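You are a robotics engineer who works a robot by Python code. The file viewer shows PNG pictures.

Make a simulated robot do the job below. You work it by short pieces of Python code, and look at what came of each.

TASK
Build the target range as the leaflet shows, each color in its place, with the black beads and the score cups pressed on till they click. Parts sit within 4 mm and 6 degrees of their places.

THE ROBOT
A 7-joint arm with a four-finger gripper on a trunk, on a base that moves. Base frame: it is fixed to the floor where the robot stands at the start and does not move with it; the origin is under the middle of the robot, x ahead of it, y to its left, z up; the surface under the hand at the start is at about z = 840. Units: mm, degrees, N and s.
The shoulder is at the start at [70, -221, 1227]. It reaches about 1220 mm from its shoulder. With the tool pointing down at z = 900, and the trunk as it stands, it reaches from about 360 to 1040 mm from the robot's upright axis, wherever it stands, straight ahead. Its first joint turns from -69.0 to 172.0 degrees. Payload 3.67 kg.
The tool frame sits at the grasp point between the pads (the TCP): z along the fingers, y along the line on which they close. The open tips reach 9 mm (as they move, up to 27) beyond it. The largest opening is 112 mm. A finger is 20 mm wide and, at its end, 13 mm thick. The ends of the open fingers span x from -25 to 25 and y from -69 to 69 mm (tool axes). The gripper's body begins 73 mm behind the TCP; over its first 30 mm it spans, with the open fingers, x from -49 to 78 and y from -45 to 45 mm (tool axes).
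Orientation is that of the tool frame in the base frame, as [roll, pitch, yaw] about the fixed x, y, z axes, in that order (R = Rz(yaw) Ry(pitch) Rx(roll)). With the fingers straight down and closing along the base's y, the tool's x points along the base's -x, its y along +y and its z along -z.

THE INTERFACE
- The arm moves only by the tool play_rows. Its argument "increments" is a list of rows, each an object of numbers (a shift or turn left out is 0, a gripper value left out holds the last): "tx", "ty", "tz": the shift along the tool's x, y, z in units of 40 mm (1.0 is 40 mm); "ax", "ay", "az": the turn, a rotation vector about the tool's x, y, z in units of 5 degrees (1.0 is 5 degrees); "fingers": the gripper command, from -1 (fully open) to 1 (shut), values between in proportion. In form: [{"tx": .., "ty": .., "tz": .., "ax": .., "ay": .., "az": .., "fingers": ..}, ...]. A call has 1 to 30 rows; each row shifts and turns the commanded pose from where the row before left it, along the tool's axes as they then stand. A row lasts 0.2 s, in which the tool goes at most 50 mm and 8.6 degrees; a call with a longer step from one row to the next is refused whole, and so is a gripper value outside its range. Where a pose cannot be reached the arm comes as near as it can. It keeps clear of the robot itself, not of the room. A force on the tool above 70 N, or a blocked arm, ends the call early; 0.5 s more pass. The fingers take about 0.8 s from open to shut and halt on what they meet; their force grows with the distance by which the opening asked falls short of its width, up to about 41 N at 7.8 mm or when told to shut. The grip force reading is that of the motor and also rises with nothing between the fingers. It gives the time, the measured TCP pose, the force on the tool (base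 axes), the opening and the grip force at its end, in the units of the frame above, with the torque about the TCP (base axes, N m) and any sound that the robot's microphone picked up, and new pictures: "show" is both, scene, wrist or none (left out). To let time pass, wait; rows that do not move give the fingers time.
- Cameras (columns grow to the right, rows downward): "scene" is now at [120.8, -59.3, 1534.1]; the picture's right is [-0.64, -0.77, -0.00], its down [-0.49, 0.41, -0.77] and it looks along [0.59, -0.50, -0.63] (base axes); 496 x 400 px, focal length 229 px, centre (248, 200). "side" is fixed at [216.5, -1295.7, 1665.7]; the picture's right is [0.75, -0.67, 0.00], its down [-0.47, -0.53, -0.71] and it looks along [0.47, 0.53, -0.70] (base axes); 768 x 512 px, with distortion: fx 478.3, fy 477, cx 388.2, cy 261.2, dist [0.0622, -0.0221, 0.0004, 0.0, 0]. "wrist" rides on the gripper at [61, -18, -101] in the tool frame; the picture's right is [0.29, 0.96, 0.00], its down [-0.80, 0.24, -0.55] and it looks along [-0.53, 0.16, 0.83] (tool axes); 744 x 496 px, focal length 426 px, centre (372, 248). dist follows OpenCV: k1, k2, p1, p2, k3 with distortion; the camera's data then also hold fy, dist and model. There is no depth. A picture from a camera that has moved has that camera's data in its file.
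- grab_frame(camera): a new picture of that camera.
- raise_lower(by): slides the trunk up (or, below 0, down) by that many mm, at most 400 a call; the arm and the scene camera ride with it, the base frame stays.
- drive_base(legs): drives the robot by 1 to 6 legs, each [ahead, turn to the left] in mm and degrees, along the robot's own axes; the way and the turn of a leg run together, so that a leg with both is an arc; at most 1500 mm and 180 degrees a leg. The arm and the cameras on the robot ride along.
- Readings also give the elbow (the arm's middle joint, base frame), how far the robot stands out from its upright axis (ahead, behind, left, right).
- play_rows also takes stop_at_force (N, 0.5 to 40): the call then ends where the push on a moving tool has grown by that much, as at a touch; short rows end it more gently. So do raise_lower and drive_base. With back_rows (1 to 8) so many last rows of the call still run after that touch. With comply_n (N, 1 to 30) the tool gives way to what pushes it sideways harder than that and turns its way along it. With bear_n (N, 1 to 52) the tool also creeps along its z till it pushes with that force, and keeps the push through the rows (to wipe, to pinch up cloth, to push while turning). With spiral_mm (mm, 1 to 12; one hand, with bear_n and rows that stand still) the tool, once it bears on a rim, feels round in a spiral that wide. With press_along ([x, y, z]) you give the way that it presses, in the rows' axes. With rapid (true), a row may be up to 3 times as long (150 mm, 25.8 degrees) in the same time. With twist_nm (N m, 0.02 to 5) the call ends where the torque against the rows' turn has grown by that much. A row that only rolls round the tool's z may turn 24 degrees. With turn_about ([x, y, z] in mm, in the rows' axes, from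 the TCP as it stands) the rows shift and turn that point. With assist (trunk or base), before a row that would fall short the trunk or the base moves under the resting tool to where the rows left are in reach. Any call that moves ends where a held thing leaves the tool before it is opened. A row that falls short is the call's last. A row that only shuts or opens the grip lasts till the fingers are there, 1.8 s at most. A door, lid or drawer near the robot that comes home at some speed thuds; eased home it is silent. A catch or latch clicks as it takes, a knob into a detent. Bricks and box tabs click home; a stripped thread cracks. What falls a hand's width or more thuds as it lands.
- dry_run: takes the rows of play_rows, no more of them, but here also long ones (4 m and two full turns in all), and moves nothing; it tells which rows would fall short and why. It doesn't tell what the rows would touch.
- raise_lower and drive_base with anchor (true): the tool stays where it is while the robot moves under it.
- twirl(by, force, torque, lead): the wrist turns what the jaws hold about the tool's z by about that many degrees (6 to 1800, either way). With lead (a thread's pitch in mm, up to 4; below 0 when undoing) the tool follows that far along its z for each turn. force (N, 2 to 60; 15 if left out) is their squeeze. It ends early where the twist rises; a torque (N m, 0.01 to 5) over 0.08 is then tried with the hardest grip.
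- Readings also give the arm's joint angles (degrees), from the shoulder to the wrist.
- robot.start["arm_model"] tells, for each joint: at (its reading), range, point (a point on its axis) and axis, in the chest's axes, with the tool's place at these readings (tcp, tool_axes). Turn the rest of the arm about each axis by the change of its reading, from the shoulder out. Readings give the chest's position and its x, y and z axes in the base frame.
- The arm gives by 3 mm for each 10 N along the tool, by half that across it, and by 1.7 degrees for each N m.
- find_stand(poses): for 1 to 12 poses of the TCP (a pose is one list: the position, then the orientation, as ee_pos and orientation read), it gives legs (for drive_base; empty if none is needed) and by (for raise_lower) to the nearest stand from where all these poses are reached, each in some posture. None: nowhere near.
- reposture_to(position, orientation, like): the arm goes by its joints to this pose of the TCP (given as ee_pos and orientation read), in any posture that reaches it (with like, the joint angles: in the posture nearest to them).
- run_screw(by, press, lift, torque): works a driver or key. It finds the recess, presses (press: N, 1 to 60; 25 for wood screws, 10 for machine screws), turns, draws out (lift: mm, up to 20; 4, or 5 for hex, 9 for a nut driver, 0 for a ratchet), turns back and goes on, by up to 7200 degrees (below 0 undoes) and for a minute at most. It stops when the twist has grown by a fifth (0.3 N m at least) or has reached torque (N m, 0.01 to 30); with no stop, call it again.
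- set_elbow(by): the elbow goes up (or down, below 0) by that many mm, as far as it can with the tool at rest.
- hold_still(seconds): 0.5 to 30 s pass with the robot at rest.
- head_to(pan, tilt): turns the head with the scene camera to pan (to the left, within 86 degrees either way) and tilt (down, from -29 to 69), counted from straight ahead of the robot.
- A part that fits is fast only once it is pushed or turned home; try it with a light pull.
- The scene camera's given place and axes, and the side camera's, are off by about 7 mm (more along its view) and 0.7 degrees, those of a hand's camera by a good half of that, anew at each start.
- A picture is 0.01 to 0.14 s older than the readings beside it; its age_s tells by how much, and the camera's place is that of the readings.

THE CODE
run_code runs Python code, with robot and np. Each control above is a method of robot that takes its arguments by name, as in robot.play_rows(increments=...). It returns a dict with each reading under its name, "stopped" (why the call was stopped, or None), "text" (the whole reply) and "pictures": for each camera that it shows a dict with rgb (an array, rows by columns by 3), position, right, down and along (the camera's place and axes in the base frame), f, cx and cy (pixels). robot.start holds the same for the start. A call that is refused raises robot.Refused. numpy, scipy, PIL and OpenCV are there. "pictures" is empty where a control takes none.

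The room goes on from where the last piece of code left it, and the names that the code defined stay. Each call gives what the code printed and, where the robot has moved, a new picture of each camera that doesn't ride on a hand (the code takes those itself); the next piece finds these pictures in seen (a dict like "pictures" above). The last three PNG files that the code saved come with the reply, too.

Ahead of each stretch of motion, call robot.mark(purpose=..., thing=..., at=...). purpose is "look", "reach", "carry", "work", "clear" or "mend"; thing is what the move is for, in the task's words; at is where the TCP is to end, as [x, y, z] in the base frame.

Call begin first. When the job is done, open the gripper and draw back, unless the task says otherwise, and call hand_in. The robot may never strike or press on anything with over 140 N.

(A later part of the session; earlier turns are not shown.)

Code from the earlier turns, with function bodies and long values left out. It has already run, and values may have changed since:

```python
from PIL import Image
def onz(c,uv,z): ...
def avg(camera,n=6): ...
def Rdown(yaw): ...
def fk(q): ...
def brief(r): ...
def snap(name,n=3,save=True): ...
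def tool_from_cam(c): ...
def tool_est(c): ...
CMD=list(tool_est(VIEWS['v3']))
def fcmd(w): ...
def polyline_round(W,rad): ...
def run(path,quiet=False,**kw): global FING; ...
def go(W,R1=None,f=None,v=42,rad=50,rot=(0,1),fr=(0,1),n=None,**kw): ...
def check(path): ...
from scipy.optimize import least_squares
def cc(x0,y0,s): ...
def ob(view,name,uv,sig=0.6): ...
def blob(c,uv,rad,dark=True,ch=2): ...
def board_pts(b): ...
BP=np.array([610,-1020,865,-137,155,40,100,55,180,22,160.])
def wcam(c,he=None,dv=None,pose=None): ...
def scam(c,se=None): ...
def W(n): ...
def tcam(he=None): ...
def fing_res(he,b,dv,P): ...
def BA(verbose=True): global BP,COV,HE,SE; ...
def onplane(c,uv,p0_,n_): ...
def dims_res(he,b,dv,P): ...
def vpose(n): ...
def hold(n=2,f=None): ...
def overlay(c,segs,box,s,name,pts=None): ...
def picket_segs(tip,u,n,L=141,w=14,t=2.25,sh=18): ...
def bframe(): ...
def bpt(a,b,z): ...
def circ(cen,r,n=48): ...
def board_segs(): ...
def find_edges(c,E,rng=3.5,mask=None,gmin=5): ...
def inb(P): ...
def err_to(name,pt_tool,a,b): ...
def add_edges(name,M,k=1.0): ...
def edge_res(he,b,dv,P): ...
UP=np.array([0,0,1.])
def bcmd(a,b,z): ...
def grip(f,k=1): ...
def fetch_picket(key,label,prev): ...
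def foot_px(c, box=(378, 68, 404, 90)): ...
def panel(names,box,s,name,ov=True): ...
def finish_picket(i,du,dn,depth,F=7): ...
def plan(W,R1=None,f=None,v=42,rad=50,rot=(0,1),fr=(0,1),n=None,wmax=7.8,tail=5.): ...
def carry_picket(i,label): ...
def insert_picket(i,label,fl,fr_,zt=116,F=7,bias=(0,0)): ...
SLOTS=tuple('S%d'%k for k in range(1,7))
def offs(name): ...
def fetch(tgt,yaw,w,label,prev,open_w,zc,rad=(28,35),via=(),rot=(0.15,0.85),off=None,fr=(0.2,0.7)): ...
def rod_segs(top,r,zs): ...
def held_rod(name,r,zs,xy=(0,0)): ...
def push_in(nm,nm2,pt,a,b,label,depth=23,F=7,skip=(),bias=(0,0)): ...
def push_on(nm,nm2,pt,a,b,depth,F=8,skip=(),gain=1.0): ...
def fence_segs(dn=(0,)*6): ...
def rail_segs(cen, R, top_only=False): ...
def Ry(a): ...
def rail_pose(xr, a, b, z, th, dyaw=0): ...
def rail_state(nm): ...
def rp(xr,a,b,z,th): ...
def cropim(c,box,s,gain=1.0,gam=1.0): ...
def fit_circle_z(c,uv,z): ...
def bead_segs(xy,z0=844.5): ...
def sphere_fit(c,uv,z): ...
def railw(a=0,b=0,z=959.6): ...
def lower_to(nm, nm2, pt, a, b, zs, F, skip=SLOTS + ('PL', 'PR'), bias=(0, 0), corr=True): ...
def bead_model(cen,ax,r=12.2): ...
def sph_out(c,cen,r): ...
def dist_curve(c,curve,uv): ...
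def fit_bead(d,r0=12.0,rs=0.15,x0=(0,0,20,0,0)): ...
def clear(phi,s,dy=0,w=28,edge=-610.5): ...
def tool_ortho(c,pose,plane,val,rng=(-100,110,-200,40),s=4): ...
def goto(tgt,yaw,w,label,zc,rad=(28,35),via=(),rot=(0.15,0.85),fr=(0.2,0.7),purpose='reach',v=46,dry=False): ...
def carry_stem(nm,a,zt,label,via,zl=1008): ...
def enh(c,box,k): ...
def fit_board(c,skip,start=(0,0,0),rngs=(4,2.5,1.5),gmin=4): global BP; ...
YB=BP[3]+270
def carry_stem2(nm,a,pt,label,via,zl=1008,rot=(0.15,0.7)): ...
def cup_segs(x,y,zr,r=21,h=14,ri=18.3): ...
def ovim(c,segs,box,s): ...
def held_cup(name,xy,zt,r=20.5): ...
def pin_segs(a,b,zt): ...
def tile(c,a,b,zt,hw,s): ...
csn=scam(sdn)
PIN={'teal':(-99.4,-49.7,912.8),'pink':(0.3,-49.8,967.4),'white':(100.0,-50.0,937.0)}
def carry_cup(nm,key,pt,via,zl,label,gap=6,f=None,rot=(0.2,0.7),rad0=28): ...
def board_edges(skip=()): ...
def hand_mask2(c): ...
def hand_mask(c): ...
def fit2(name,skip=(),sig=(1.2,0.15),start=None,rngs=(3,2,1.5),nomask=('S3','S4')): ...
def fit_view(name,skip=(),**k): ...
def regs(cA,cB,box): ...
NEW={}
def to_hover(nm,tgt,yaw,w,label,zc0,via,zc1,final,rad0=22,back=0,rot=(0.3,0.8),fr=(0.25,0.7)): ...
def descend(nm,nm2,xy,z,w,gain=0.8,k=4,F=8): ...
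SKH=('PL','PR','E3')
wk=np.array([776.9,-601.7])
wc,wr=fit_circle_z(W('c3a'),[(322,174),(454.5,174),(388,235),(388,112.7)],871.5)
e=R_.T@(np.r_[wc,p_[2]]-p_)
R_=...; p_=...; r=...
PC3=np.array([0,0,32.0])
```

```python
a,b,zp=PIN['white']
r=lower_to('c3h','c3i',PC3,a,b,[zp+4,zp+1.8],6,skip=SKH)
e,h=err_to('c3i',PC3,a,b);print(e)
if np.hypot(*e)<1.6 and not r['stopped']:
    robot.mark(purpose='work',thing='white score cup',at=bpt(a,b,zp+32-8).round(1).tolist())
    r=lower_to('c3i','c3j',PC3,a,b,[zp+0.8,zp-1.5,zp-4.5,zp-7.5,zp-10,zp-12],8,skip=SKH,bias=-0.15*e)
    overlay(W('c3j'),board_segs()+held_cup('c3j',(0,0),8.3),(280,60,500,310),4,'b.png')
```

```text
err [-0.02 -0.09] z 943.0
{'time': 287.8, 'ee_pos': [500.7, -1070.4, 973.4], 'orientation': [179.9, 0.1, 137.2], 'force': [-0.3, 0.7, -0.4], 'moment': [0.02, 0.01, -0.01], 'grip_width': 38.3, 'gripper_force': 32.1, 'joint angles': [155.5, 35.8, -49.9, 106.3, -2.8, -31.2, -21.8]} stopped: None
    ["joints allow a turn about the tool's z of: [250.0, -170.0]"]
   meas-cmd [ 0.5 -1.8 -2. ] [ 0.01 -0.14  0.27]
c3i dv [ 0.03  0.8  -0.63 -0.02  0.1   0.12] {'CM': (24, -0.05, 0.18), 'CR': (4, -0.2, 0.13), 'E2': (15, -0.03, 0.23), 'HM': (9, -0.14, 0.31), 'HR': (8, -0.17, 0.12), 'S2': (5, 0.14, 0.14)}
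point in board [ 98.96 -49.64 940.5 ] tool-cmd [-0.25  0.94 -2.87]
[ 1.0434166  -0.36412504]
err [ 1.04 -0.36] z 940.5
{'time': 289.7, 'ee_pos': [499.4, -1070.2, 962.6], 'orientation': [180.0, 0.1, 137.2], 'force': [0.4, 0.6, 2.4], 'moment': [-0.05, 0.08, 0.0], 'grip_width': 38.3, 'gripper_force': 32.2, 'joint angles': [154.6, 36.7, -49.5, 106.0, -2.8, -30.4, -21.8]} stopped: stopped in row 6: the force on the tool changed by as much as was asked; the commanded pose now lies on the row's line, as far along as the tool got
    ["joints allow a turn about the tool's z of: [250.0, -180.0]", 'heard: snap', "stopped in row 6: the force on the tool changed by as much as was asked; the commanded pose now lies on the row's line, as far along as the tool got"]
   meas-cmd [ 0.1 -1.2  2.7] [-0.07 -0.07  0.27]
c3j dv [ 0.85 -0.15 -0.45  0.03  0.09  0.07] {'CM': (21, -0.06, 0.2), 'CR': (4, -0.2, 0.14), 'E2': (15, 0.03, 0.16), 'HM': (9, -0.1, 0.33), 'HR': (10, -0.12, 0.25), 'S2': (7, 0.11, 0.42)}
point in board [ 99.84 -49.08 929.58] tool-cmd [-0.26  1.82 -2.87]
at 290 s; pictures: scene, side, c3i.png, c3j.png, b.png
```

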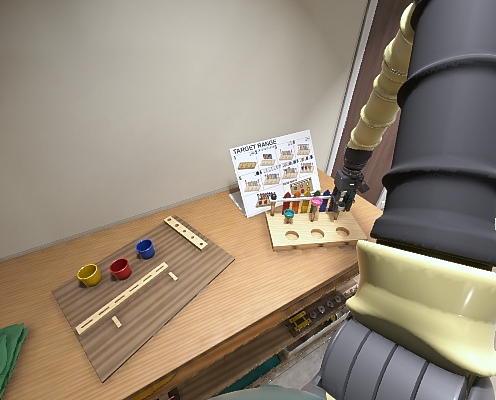

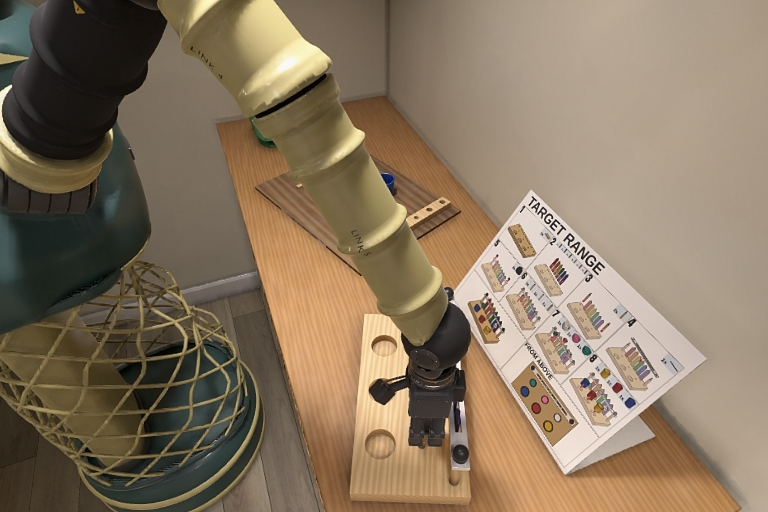

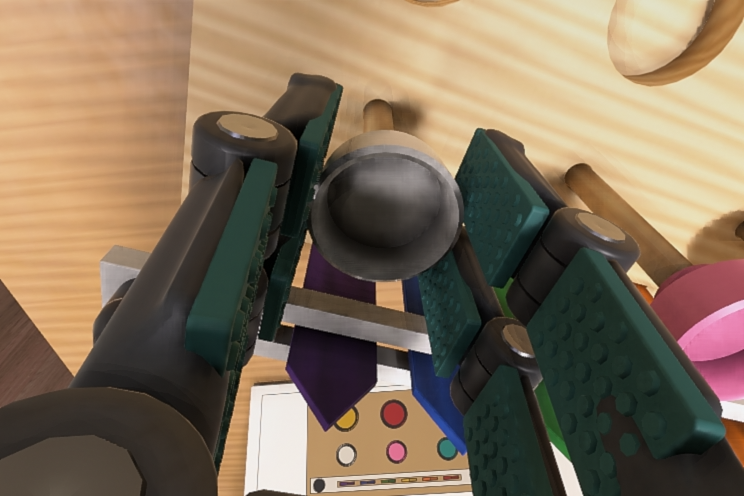

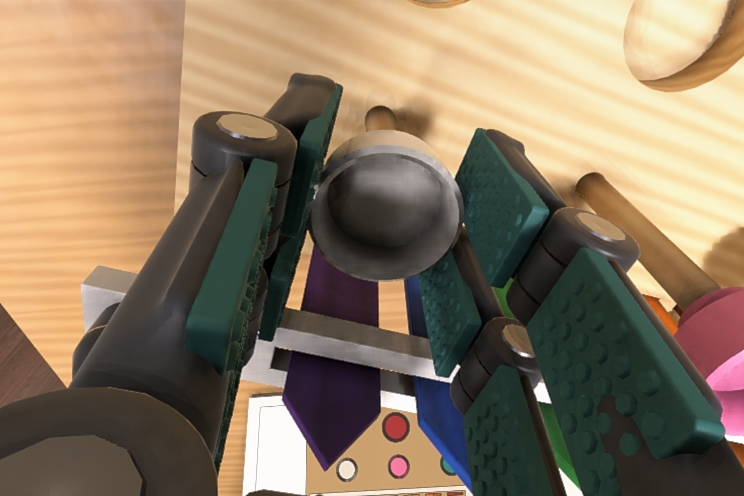

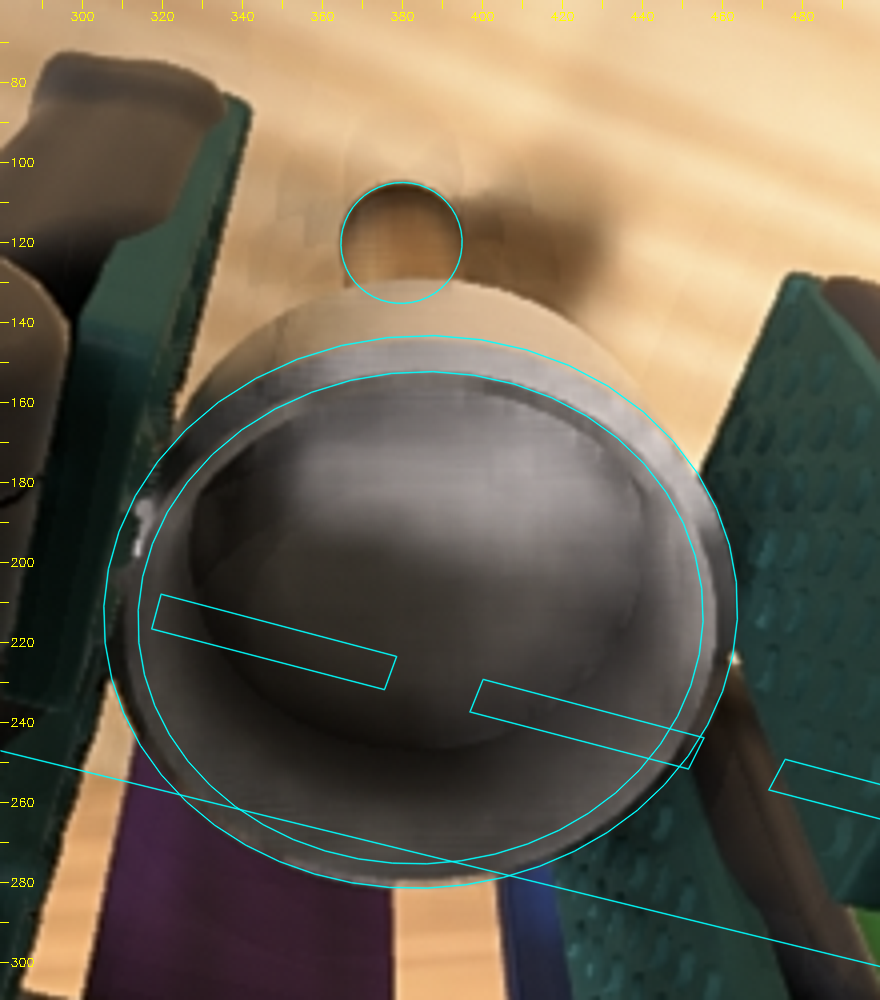

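```python
robot.mark(purpose='clear',thing='white score cup',at=np.round(vpose('c3j')[0],1).tolist())
r=grip(fcmd(62));brief(r)
c=snap('c3o',save=False)
def big_segs(x,y,zr=901,r=27,rb=22,zb=847.8): return [circ([x,y,zr],r),circ([x,y,zb],rb)]
A=ovim(csn,sum([big_segs(*NEW[k][:2]) for k in ('blue','red','yellow')],[]),(338,135,402,205),14)
Image.fromarray(A).save('a.png')
B=ovim(W('c1b'),big_segs(*NEW['blue'][:2]),(280,0,620,110),3)
C=ovim(W('c2a'),big_segs(*NEW['blue'][:2]),(540,170,744,400),5)
Image.fromarray(np.vstack([B,C])).save('b.png')
segs=[circ(bpt(0,-120,BP[2]),26)]+[circ(bpt(0,-120,BP[2]-d_),26) for d_ in (10,14)]
overlay(W('c3h'),segs,(580,0,744,110),6,'c.png')
```

```text
{'time': 290.3, 'ee_pos': [501.5, -1069.7, 959.5], 'orientation': [180.0, 0.0, 137.2], 'force': [0.2, 1.2, -0.4], 'moment': [0.02, 0.0, 0.01], 'grip_width': 61.8, 'gripper_force': 0.1, 'joint angles': [154.6, 36.6, -49.4, 106.1, -2.8, -30.3, -21.7]} stopped: None
    ['mean force: [-0.03, -0.25, 0.85]', "joints allow a turn about the tool's z of: [250.0, -180.0]"]
at 290 s; pictures: scene, side, a.png, b.png, c.png
```

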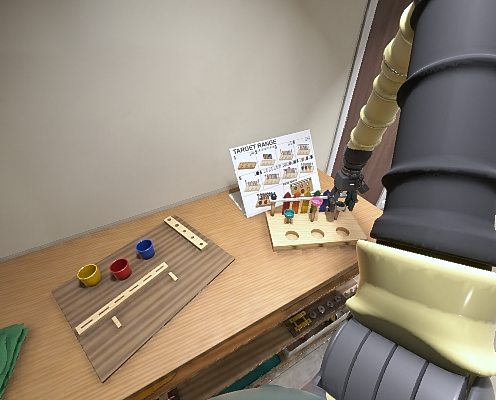

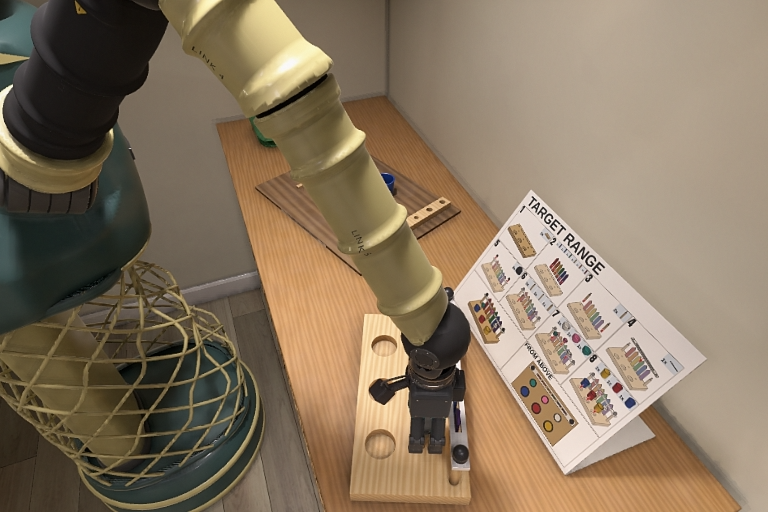

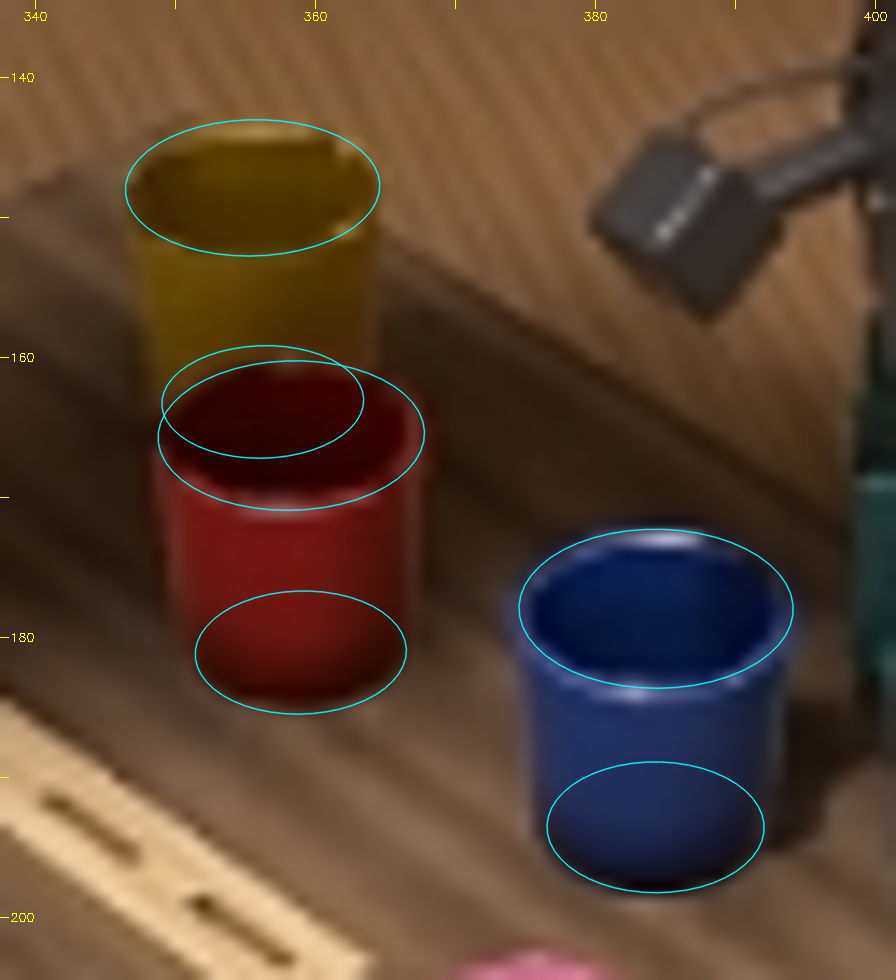

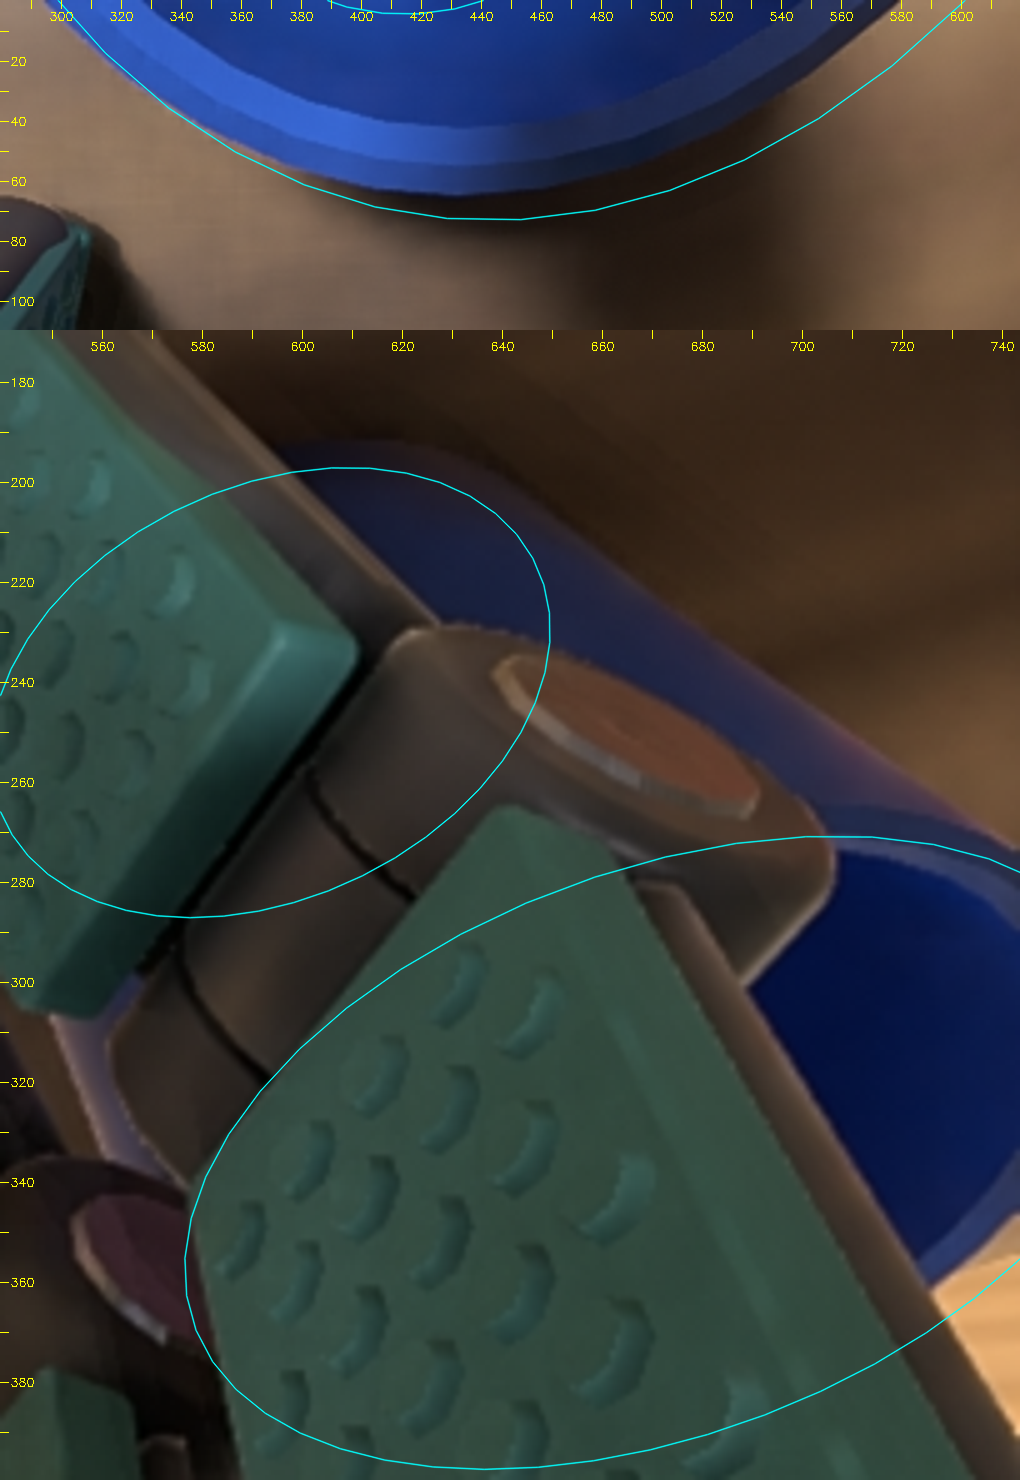

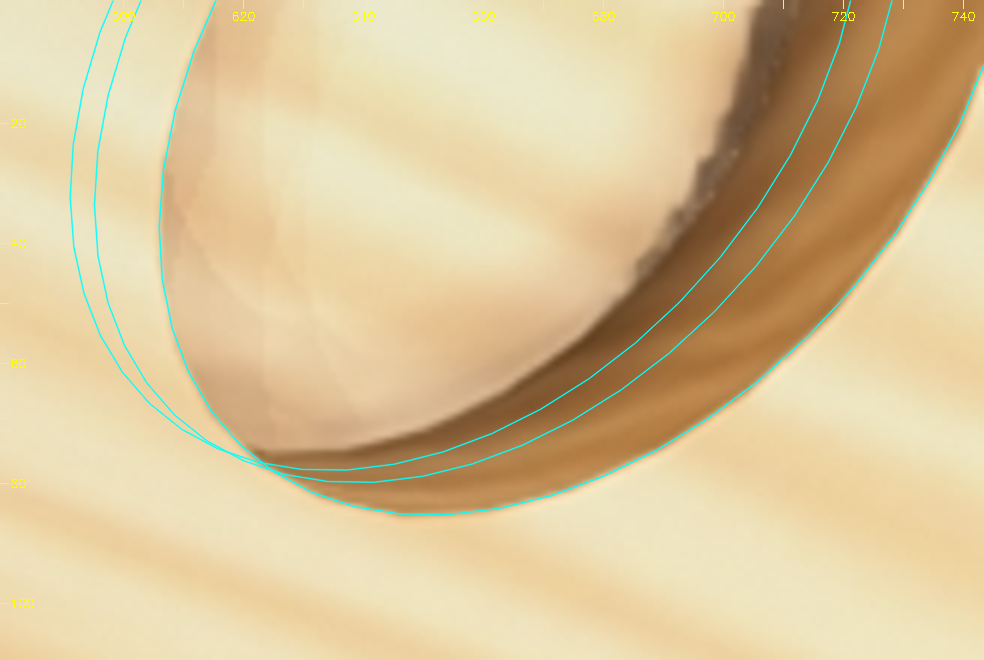

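```python
obs=[(W('c1b'),[(315,20),(350,43),(390,61),(435,64.5),(480,57),(540,30),(578,0)]),(W('c2a'),[(710,264.5),(726,361),(744,347)]),(csn,[(374,178),(394,177.7),(384,172.3),(384,184.3)])]
def f_(x): return np.concatenate([(np.linalg.norm(onz(c_,uv_,x[2])[:,:2]-x[:2],axis=1)-x[3])*w_ for (c_,uv_),w_ in zip(obs,(1,1,.4))])
s_=least_squares(f_,[938,-473,900,27]);print(s_.x.round(1),s_.fun.round(1))
bk=s_.x[:2]
assert np.linalg.norm(bk-NEW['blue'][:2])<6
OFFT=np.array([-2.2,-0.3,-4.0])
r=to_hover('d1a',[bk[0],bk[1],934],140,78,'blue big cup',1020,[bpt(35,-112,1022),bpt(-190,-125,1015)],985,[bk[0],bk[1],907.5],rad0=20,back=3,fr=(0.3,0.7))
overlay(W('d1a'),[circ([*bk,s_.x[2]],s_.x[3])],(0,0,744,496),2,'a.png')
```

```text
[ 938.  -472.4  900.5   27.5] [-0.1 -0.1  0.3  0.1 -0.  -0.  -0.2  0.  -0.6  0.2  0.1  0.1  1.  -0.2]
24 every row is in reach [[100.0, -51.0, 972.0], [100.0, -52.0, 993.0], [88.0, -65.0, 1020.0], [55.0, -92.0, 1021.0], [15.0, -109.0, 1021.0], [-27.0, -116.0, 1020.0], [-71.0, -118.0, 1019.0], [-114.0, -121.0, 1017.0], [-157.0, -123.0, 1016.0], [-200.0, -125.0, 1014.0], [-243.0, -126.0, 1011.0], [-286.0, -127.0, 1009.0], [-329.0, -129.0, 1006.0], [-372.0, -130.0, 1003.0], [-415.0, -131.0, 1000.0], [-459.0, -132.0, 997.0], [-502.0, -133.0, 994.0], [-545.0, -134.0, 991.0], [-588.0, -135.0, 988.0], [-624.0, -136.0, 982.0], [-637.0, -136.0, 962.0], [-637.0, -136.0, 946.0], [-637.0, -136.0, 939.0], [-637.0, -136.0, 938.0]]
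{'time': 296.2, 'ee_pos': [937.2, -469.4, 935.6], 'orientation': [179.9, 0.1, 140.1], 'force': [0.1, -0.1, -1.0], 'moment': [0.0, 0.02, -0.01], 'grip_width': 77.8, 'gripper_force': 0.1, 'joint angles': [132.3, -13.6, -1.8, 100.1, 19.6, -33.0, 23.7]} stopped: None
    ["joints allow a turn about the tool's z of: [20.0, -260.0]"]
   meas-cmd [-3.   2.7 -2.4] [ 0.01 -0.14  0.1 ]
[ 937.47721183 -469.0293879   935.36844125] [-2.73469041  3.09551273 -2.63155875]
at 296 s; pictures: scene, side, a.png
```

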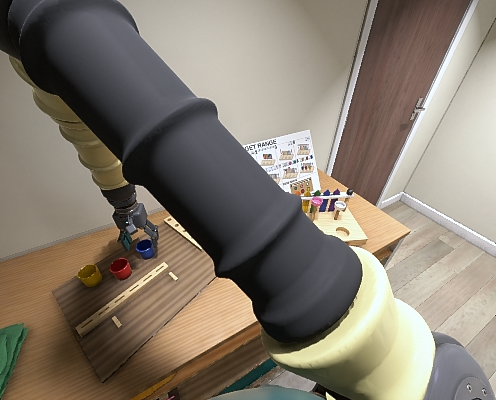

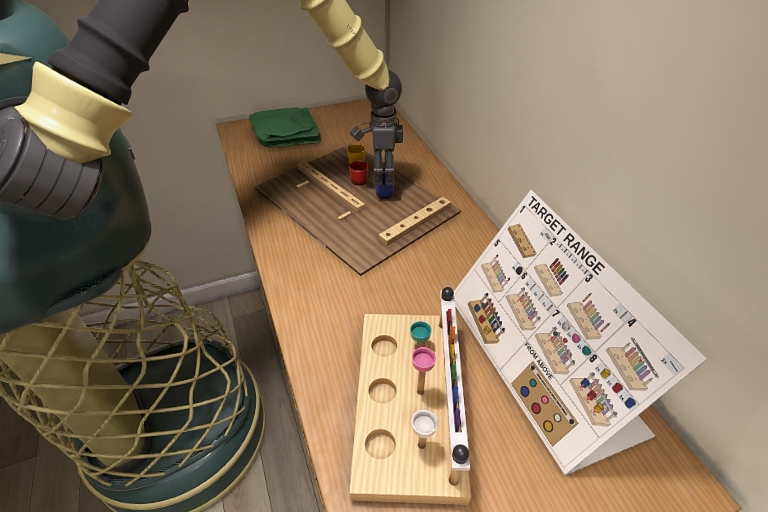

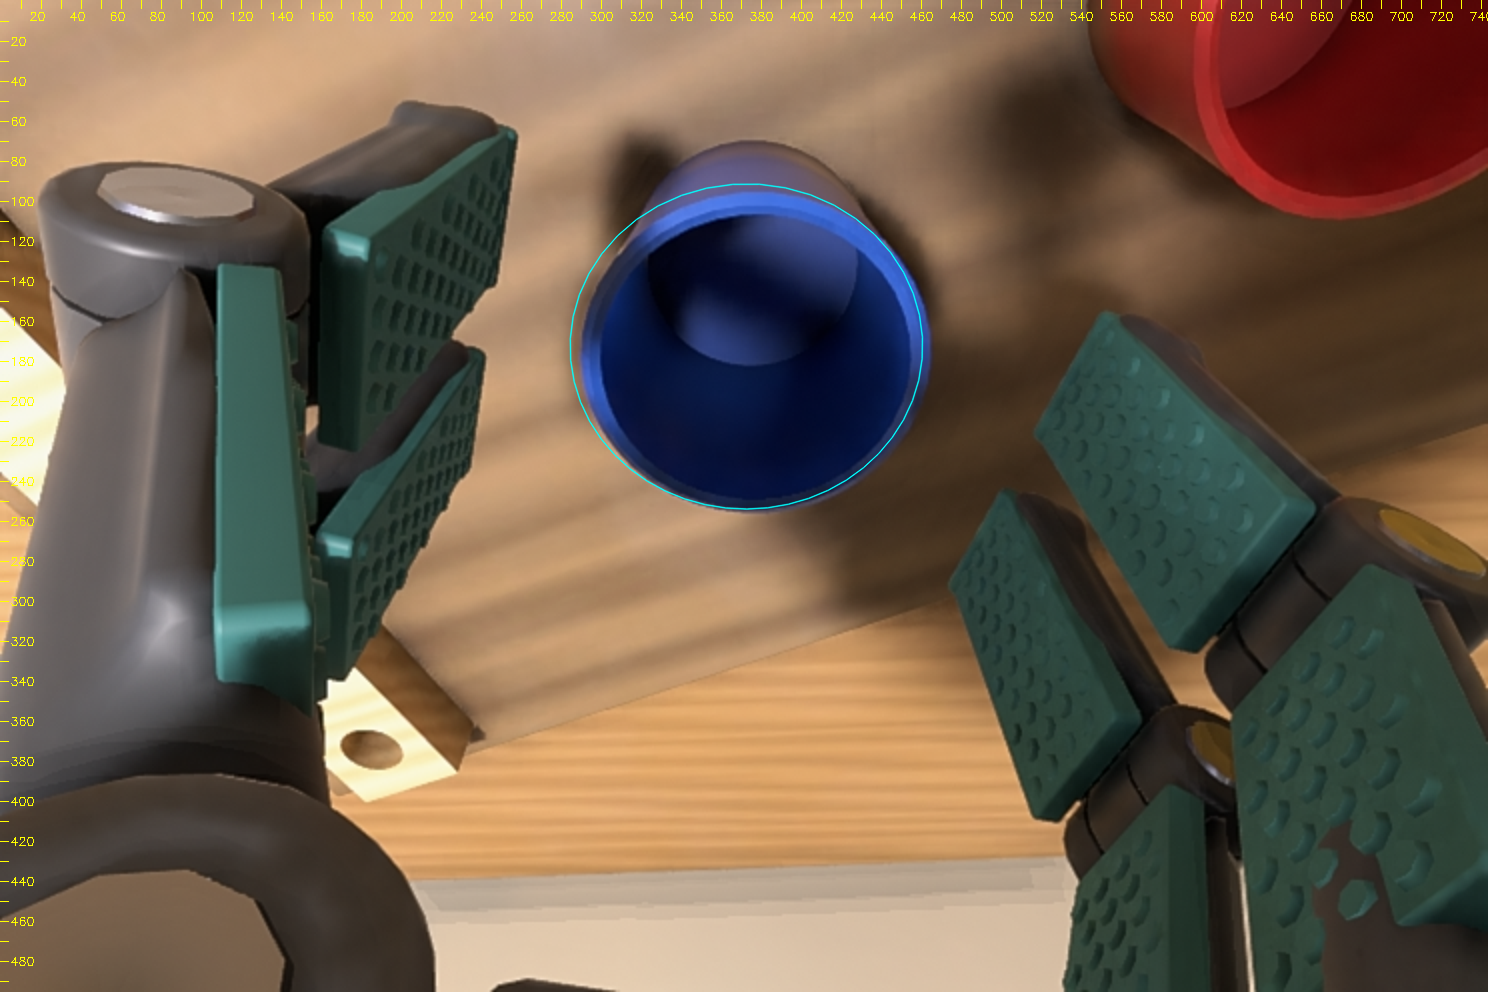

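```python
ZR=900.0
bc,br=fit_circle_z(W('d1a'),[(289.5,178),(464.5,175),(376,255.5),(376,94.5)],ZR);print(bc,br)
rc,rr=fit_circle_z(W('d1a'),[(597,30),(602,62),(618,88),(640,103),(668,108.7),(705,103),(740,87)],ZR);print('red',rc,rr)
r=descend('d1a','d1b',bc,907.5,68,gain=0.8)
p_,R_=vpose('d1b');e=R_.T@(np.r_[bc,p_[2]]-p_)
def held_big(nm,xy,zt): return held_rod(nm,(27.2,23),(zt,zt+52.2),xy)
overlay(W('d1b'),held_big('d1b',(0,0),p_[2]-ZR),(250,60,530,330),3,'a.png')
if abs(e[0])<2.2 and abs(e[1])<2.5:
    r=grip(fcmd(46.5));brief(r)
    c=snap('d1g',3,save=False);p_,R_=vpose('d1g');print(p_)
    overlay(W('d1g'),held_big('d1g',(0,0),p_[2]-ZR),(250,60,530,330),3,'b.png')
```

```text
[ 939.42279997 -471.56767192] 27.526179778947444
red [ 924.9051466  -374.24288672] 28.064035574801906
move [  1.6  -2.  -27.9]
{'time': 297.5, 'ee_pos': [939.4, -473.1, 907.7], 'orientation': [179.9, 0.0, 140.1], 'force': [-0.4, 0.6, 0.0], 'moment': [0.01, 0.03, -0.05], 'grip_width': 67.8, 'gripper_force': 0.0, 'joint angles': [129.5, -13.1, -2.0, 99.0, 19.6, -31.4, 23.5]} stopped: None
    ["joints allow a turn about the tool's z of: [30.0, -260.0]"]
   meas-cmd [-2.4  1.1 -2.4] [ 0.08 -0.06  0.1 ]
target in tool [0.97 1.12 0.  ] z 907.3
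{'time': 298.6, 'ee_pos': [939.0, -472.6, 907.6], 'orientation': [179.9, 0.0, 140.2], 'force': [0.8, 1.0, 0.9], 'moment': [0.04, -0.03, -0.04], 'grip_width': 52.6, 'gripper_force': 24.4, 'joint angles': [129.6, -13.1, -1.9, 99.1, 19.6, -31.4, 23.5]} stopped: None
    ['mean force: [0.02, 0.18, 0.48]', "joints allow a turn about the tool's z of: [30.0, -260.0]"]
[ 939.05839561 -472.57317759  907.19479688]
at 299 s; pictures: scene, side, a.png, b.png
```

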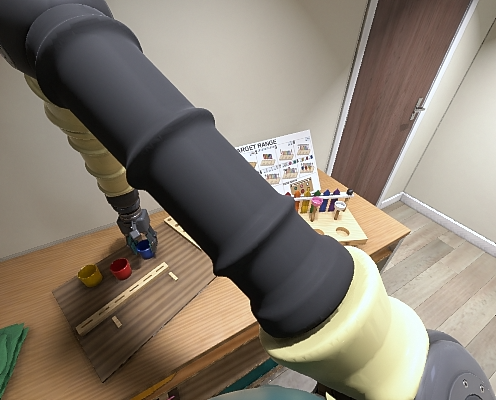

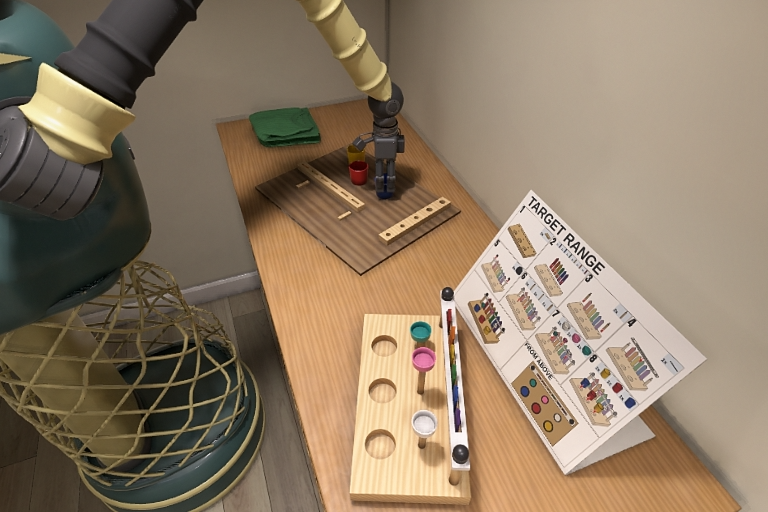

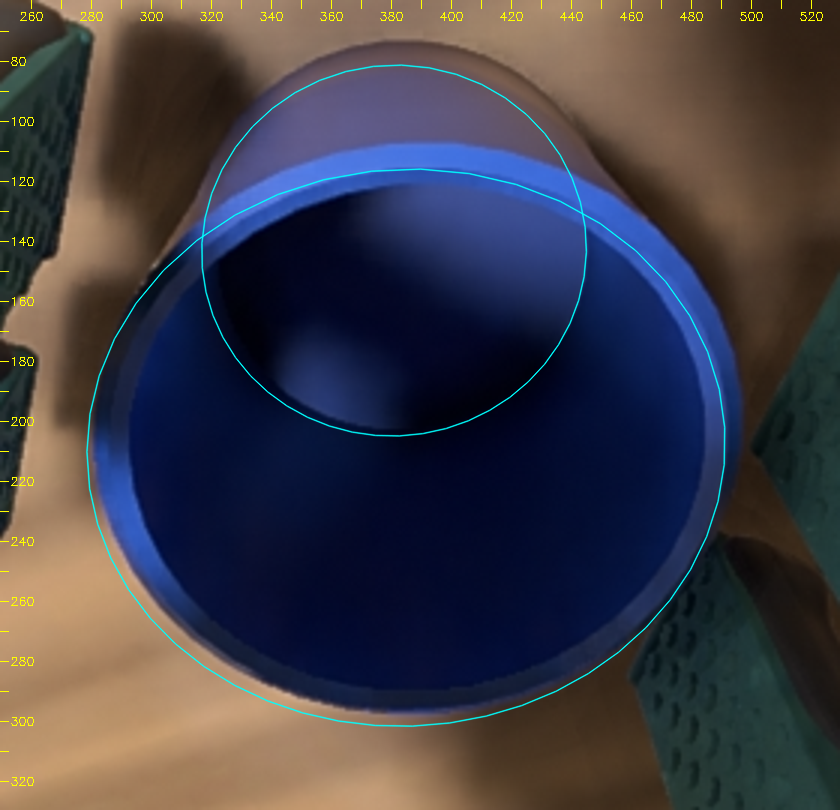

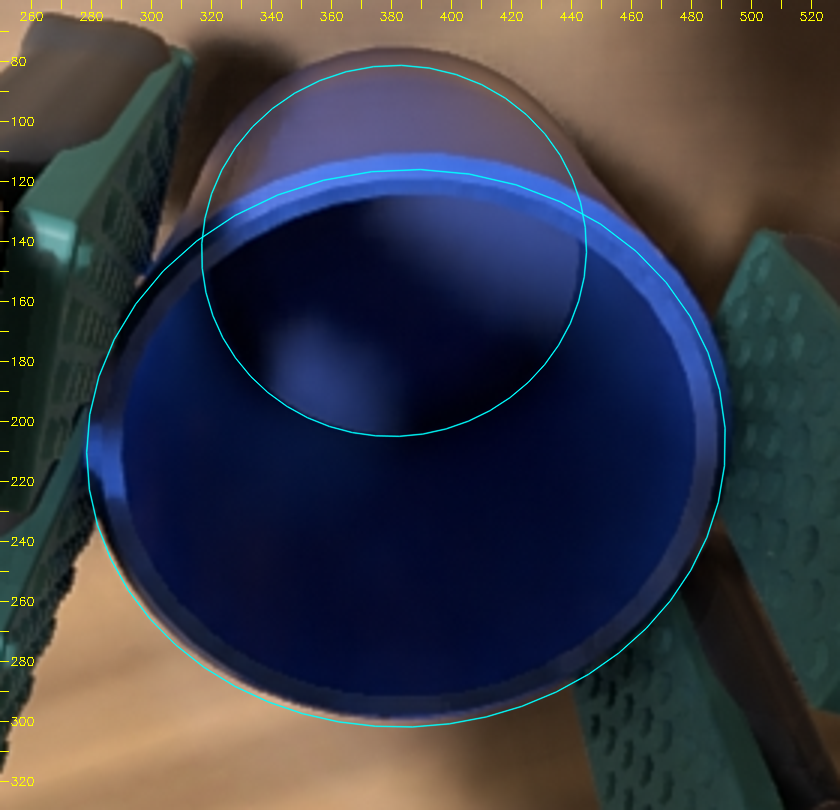

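```python
def carry_big(nm,a,pt,via,zl,label,gap=7,rot=(0.2,0.7),top=34):
    p=CMD[0].copy();hov=bcmd(a,-120+pt[0],BP[2]+pt[2]+gap)
    Wp=[p*[1,1,0]+UP*zl]+via+[hov+UP*top,hov]
    pa=plan(Wp,Rdown(YB),None,rad=[28]+[70]*len(via)+[20],rot=rot,v=44)
    Q=np.array([q[0] for q in pa]);ck=check(pa);print(len(pa),ck,inb(Q).round(0).tolist());assert 'every row' in ck
    robot.mark(purpose='carry',thing=label,at=bpt(a,-120+pt[0],BP[2]+pt[2]-20).round(1).tolist())
    run(pa);c=snap(nm,save=False);fit2(nm,skip=SKB)
    overlay(W(nm),board_segs()+held_big(nm,pt[:2],pt[2]-52.2),(0,0,744,496),2,'a.png')
    print('tool in board',inb(vpose(nm)[0]).round(2),'cmd',inb(CMD[0]).round(2),err_to(nm,np.array(pt),a,-120))
SKB=('PL','PR','E3','CL')+SLOTS
PB1=np.array([0.8,0,59.4]);OFFZ=-3.5;OFFB=[0.3,0.3]
carry_big('d1h',-100,PB1,[bpt(-215,-126,975)],965,'blue big cup')
```

```text
19 every row is in reach [[-637.0, -134.0, 917.0], [-637.0, -134.0, 938.0], [-618.0, -134.0, 964.0], [-576.0, -133.0, 966.0], [-534.0, -132.0, 967.0], [-493.0, -131.0, 968.0], [-451.0, -130.0, 969.0], [-409.0, -130.0, 970.0], [-367.0, -129.0, 971.0], [-325.0, -128.0, 972.0], [-283.0, -127.0, 973.0], [-241.0, -126.0, 974.0], [-199.0, -125.0, 975.0], [-157.0, -123.0, 976.0], [-122.0, -121.0, 976.0], [-102.0, -120.0, 966.0], [-100.0, -119.0, 951.0], [-100.0, -119.0, 944.0], [-100.0, -119.0, 943.0]]
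{'time': 302.8, 'ee_pos': [584.1, -875.9, 937.4], 'orientation': [180.0, -0.3, 137.3], 'force': [-1.2, -0.1, 0.0], 'moment': [-0.01, 0.02, -0.01], 'grip_width': 52.6, 'gripper_force': 24.2, 'joint angles': [148.8, 25.2, -34.7, 123.2, -0.8, -17.7, -7.0]} stopped: None
    ["joints allow a turn about the tool's z of: [240.0, -220.0]"]
   meas-cmd [-1.9 -0.1 -5.3] [0.2  0.22 0.37]
Traceback (most recent call last):
  File "code124", line 7, in carry_big
    run(pa);c=snap(nm,save=False);fit2(nm,skip=SKB)
                                  ~~~~^^^^^^^^^^^^^
  File "code109", line 25, in fit2
    MS=find_edges(wcam(c0,dv=dv),[e for e in E if e[2][0]=='S'],rng,None,gmin=12)
  File "code19", line 29, in find_edges
    uv=proj(c,P);out_=np.cross(T,[0,0,1.]);
  File "code2", line 21, in proj
    return uv.reshape(-1,2)
           ^^^^^^^^^^
AttributeError: 'NoneType' object has no attribute 'reshape'
at 303 s; pictures: scene, side
```

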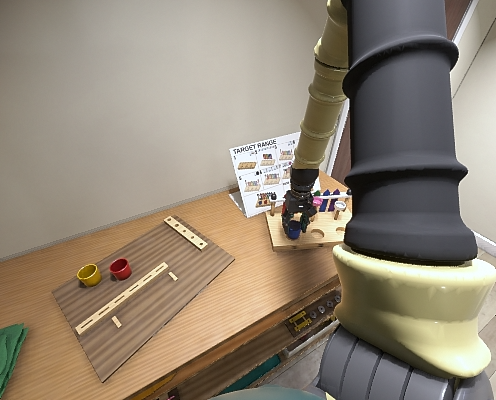

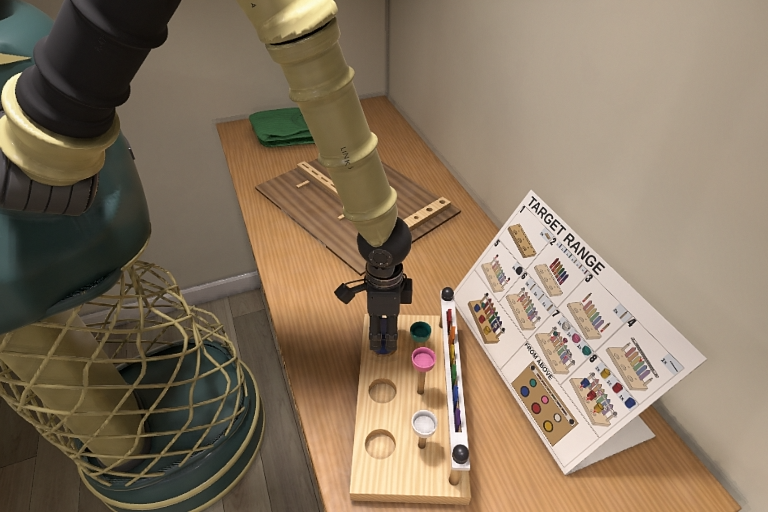

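```python
_fe=find_edges
def find_edges(c,E,*a,**k): return _fe(c,E,*a,**k) if len(E) else []
nm='d1h';fit2(nm,skip=SKB)
overlay(W(nm),board_segs()+held_big(nm,PB1[:2],PB1[2]-52.2),(0,0,744,496),2,'a.png')
print('tool in board',inb(vpose(nm)[0]).round(2),'cmd',inb(CMD[0]).round(2),err_to(nm,PB1,-100,-120))
sdq=avg('side',8);csq=scam(sdq)
segs=board_segs()+[circ(bpt(a_,-50,z_),20.5) for a_,z_ in ((-100,927.5),(0,982),(100,952))]
overlay(csq,segs,(360,300,480,470),6,'b.png')
```

```text
d1h dv [-0.16  0.27  0.24  0.1   0.04  0.2 ] {'CM': (24, 0.03, 0.23), 'E0': (9, 0.05, 0.2), 'E1': (12, -0.06, 0.34), 'HM': (10, -0.07, 0.39)}
tool in board [ -98.41 -120.83  937.36] cmd [-100.3  -119.5   942.69] (array([-1.54332934,  2.01302348]), np.float64(5.183703972905164))
at 303 s; pictures: a.png, b.png
```

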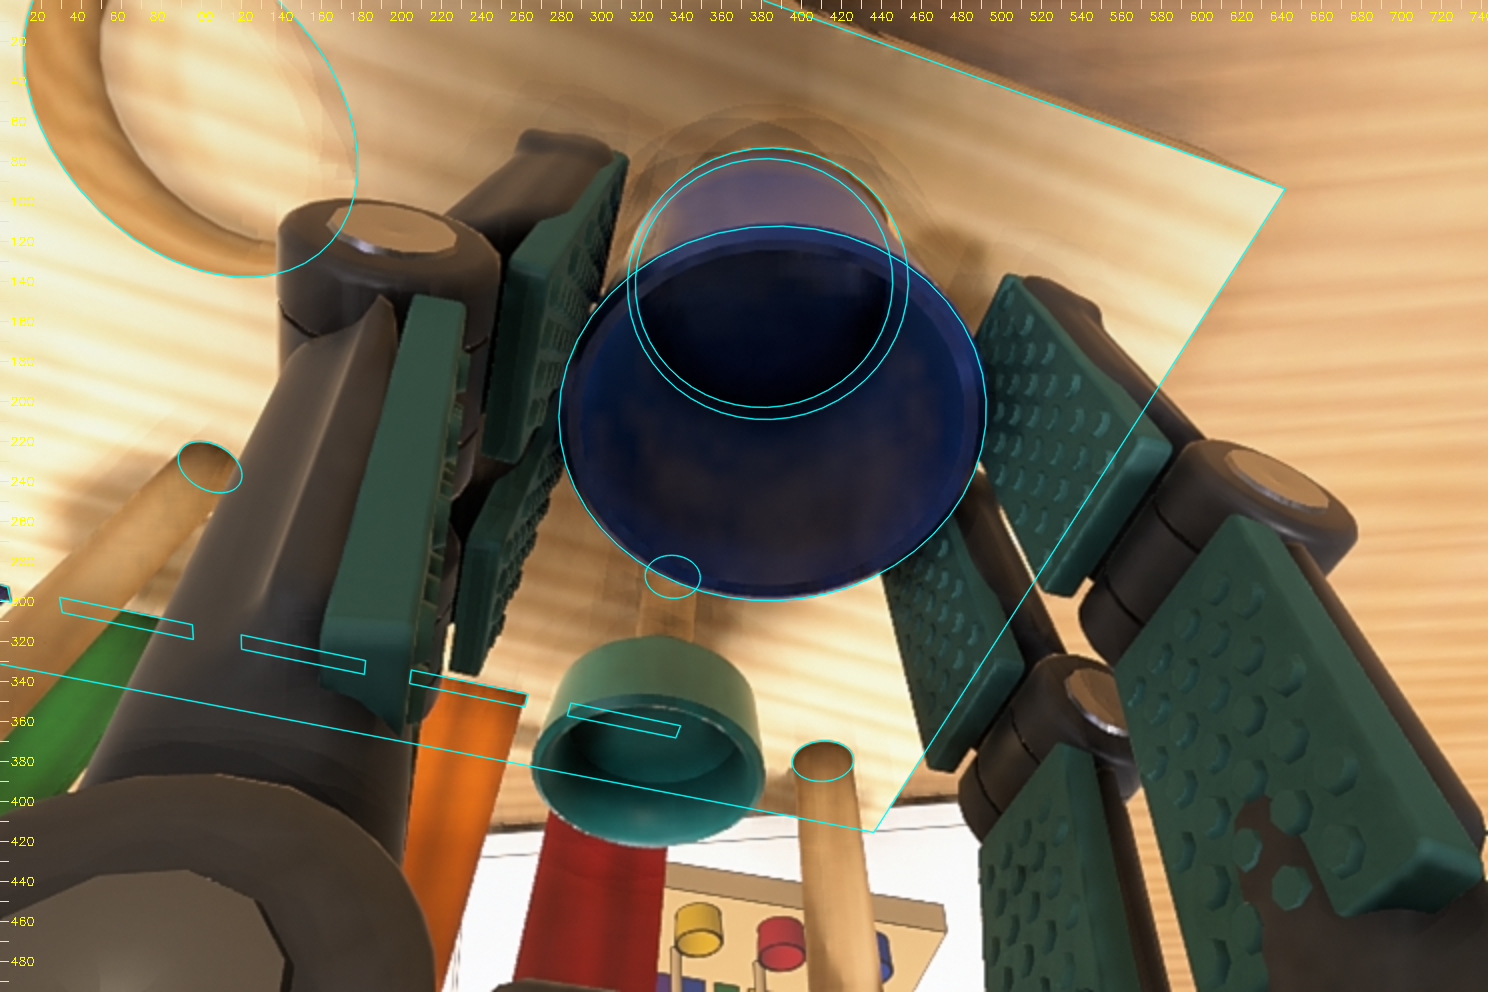

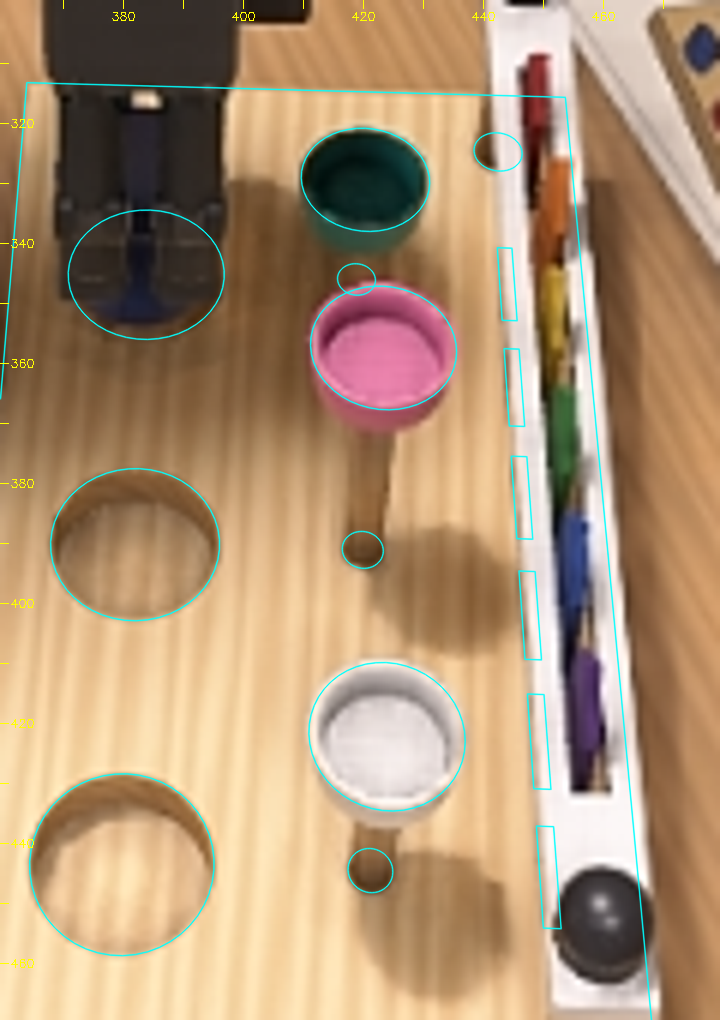

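```python
def set_big(nm,a,pt,label):
    z=BP[2]
    e,h=err_to(nm,pt,a,-120)
    r=lower_to(nm,nm+'2',pt,a,-120,[z+3.8,z+1.5],5,skip=SKB,bias=-0.2*e)
    e,h=err_to(nm+'2',pt,a,-120);print(e,h)
    if np.hypot(*e)<1.7 and not r['stopped']:
        r=lower_to(nm+'2',nm+'3',pt,a,-120,[z,z-4,z-8.5,z-13,z-17,z-19.5,z-21.5,z-23],4,skip=SKB,bias=-0.15*e)
        overlay(W(nm+'3'),board_segs()+held_big(nm+'3',pt[:2],pt[2]-52.2),(0,0,744,496),2,'a.png')
    return r
r=set_big('d1h',-100,PB1,'blue big cup')
```

```text
err [-1.54  2.01] z 878.0
{'time': 304.3, 'ee_pos': [586.5, -874.8, 934.9], 'orientation': [180.0, -0.3, 137.3], 'force': [-0.1, -0.3, 0.1], 'moment': [-0.02, -0.02, 0.01], 'grip_width': 52.6, 'gripper_force': 24.7, 'joint angles': [148.3, 25.2, -34.3, 123.1, -0.6, -17.5, -6.8]} stopped: None
    ["joints allow a turn about the tool's z of: [240.0, -220.0]"]
   meas-cmd [-1.6  1.2 -4.1] [0.2  0.22 0.37]
d1h2 dv [-0.18 -0.33  0.33  0.11  0.04  0.15] {'CM': (22, -0.02, 0.19), 'E0': (9, -0.03, 0.08), 'E1': (12, -0.05, 0.4), 'HM': (10, -0.03, 0.13)}
point in board [-101.29 -120.9   875.56] tool-cmd [ 0.26 -1.88 -4.04]
[1.29334951 0.89602689] 2.7772637961568307
err [1.29 0.9 ] z 875.6
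{'time': 306.3, 'ee_pos': [586.2, -877.2, 911.9], 'orientation': [179.8, 0.0, 137.3], 'force': [-1.1, 1.0, 1.6], 'moment': [0.08, 0.02, 0.03], 'grip_width': 52.6, 'gripper_force': 24.0, 'joint angles': [146.1, 26.8, -33.5, 122.5, -0.7, -15.2, -6.9]} stopped: stopped in row 7: the force on the tool changed by as much as was asked; the commanded pose now lies on the row's line, as far along as the tool got
    ["joints allow a turn about the tool's z of: [240.0, -220.0]", "stopped in row 7: the force on the tool changed by as much as was asked; the commanded pose now lies on the row's line, as far along as the tool got"]
   meas-cmd [-1.7  0.1 -1.3] [ 0.15 -0.14  0.37]
d1h3 dv [-0.13  0.02  0.36  0.06  0.04  0.2 ] {'CM': (19, -0.04, 0.37), 'E0': (11, -0.02, 0.24), 'E1': (11, 0.01, 0.29), 'HL': (10, -0.14, 0.18), 'HM': (10, 0.05, 0.19)}
point in board [ -99.66 -119.41  853.3 ] tool-cmd [ 0.88 -1.5  -4.04]
at 306 s; pictures: scene, side, d1h2.png, d1h3.png, a.png
```

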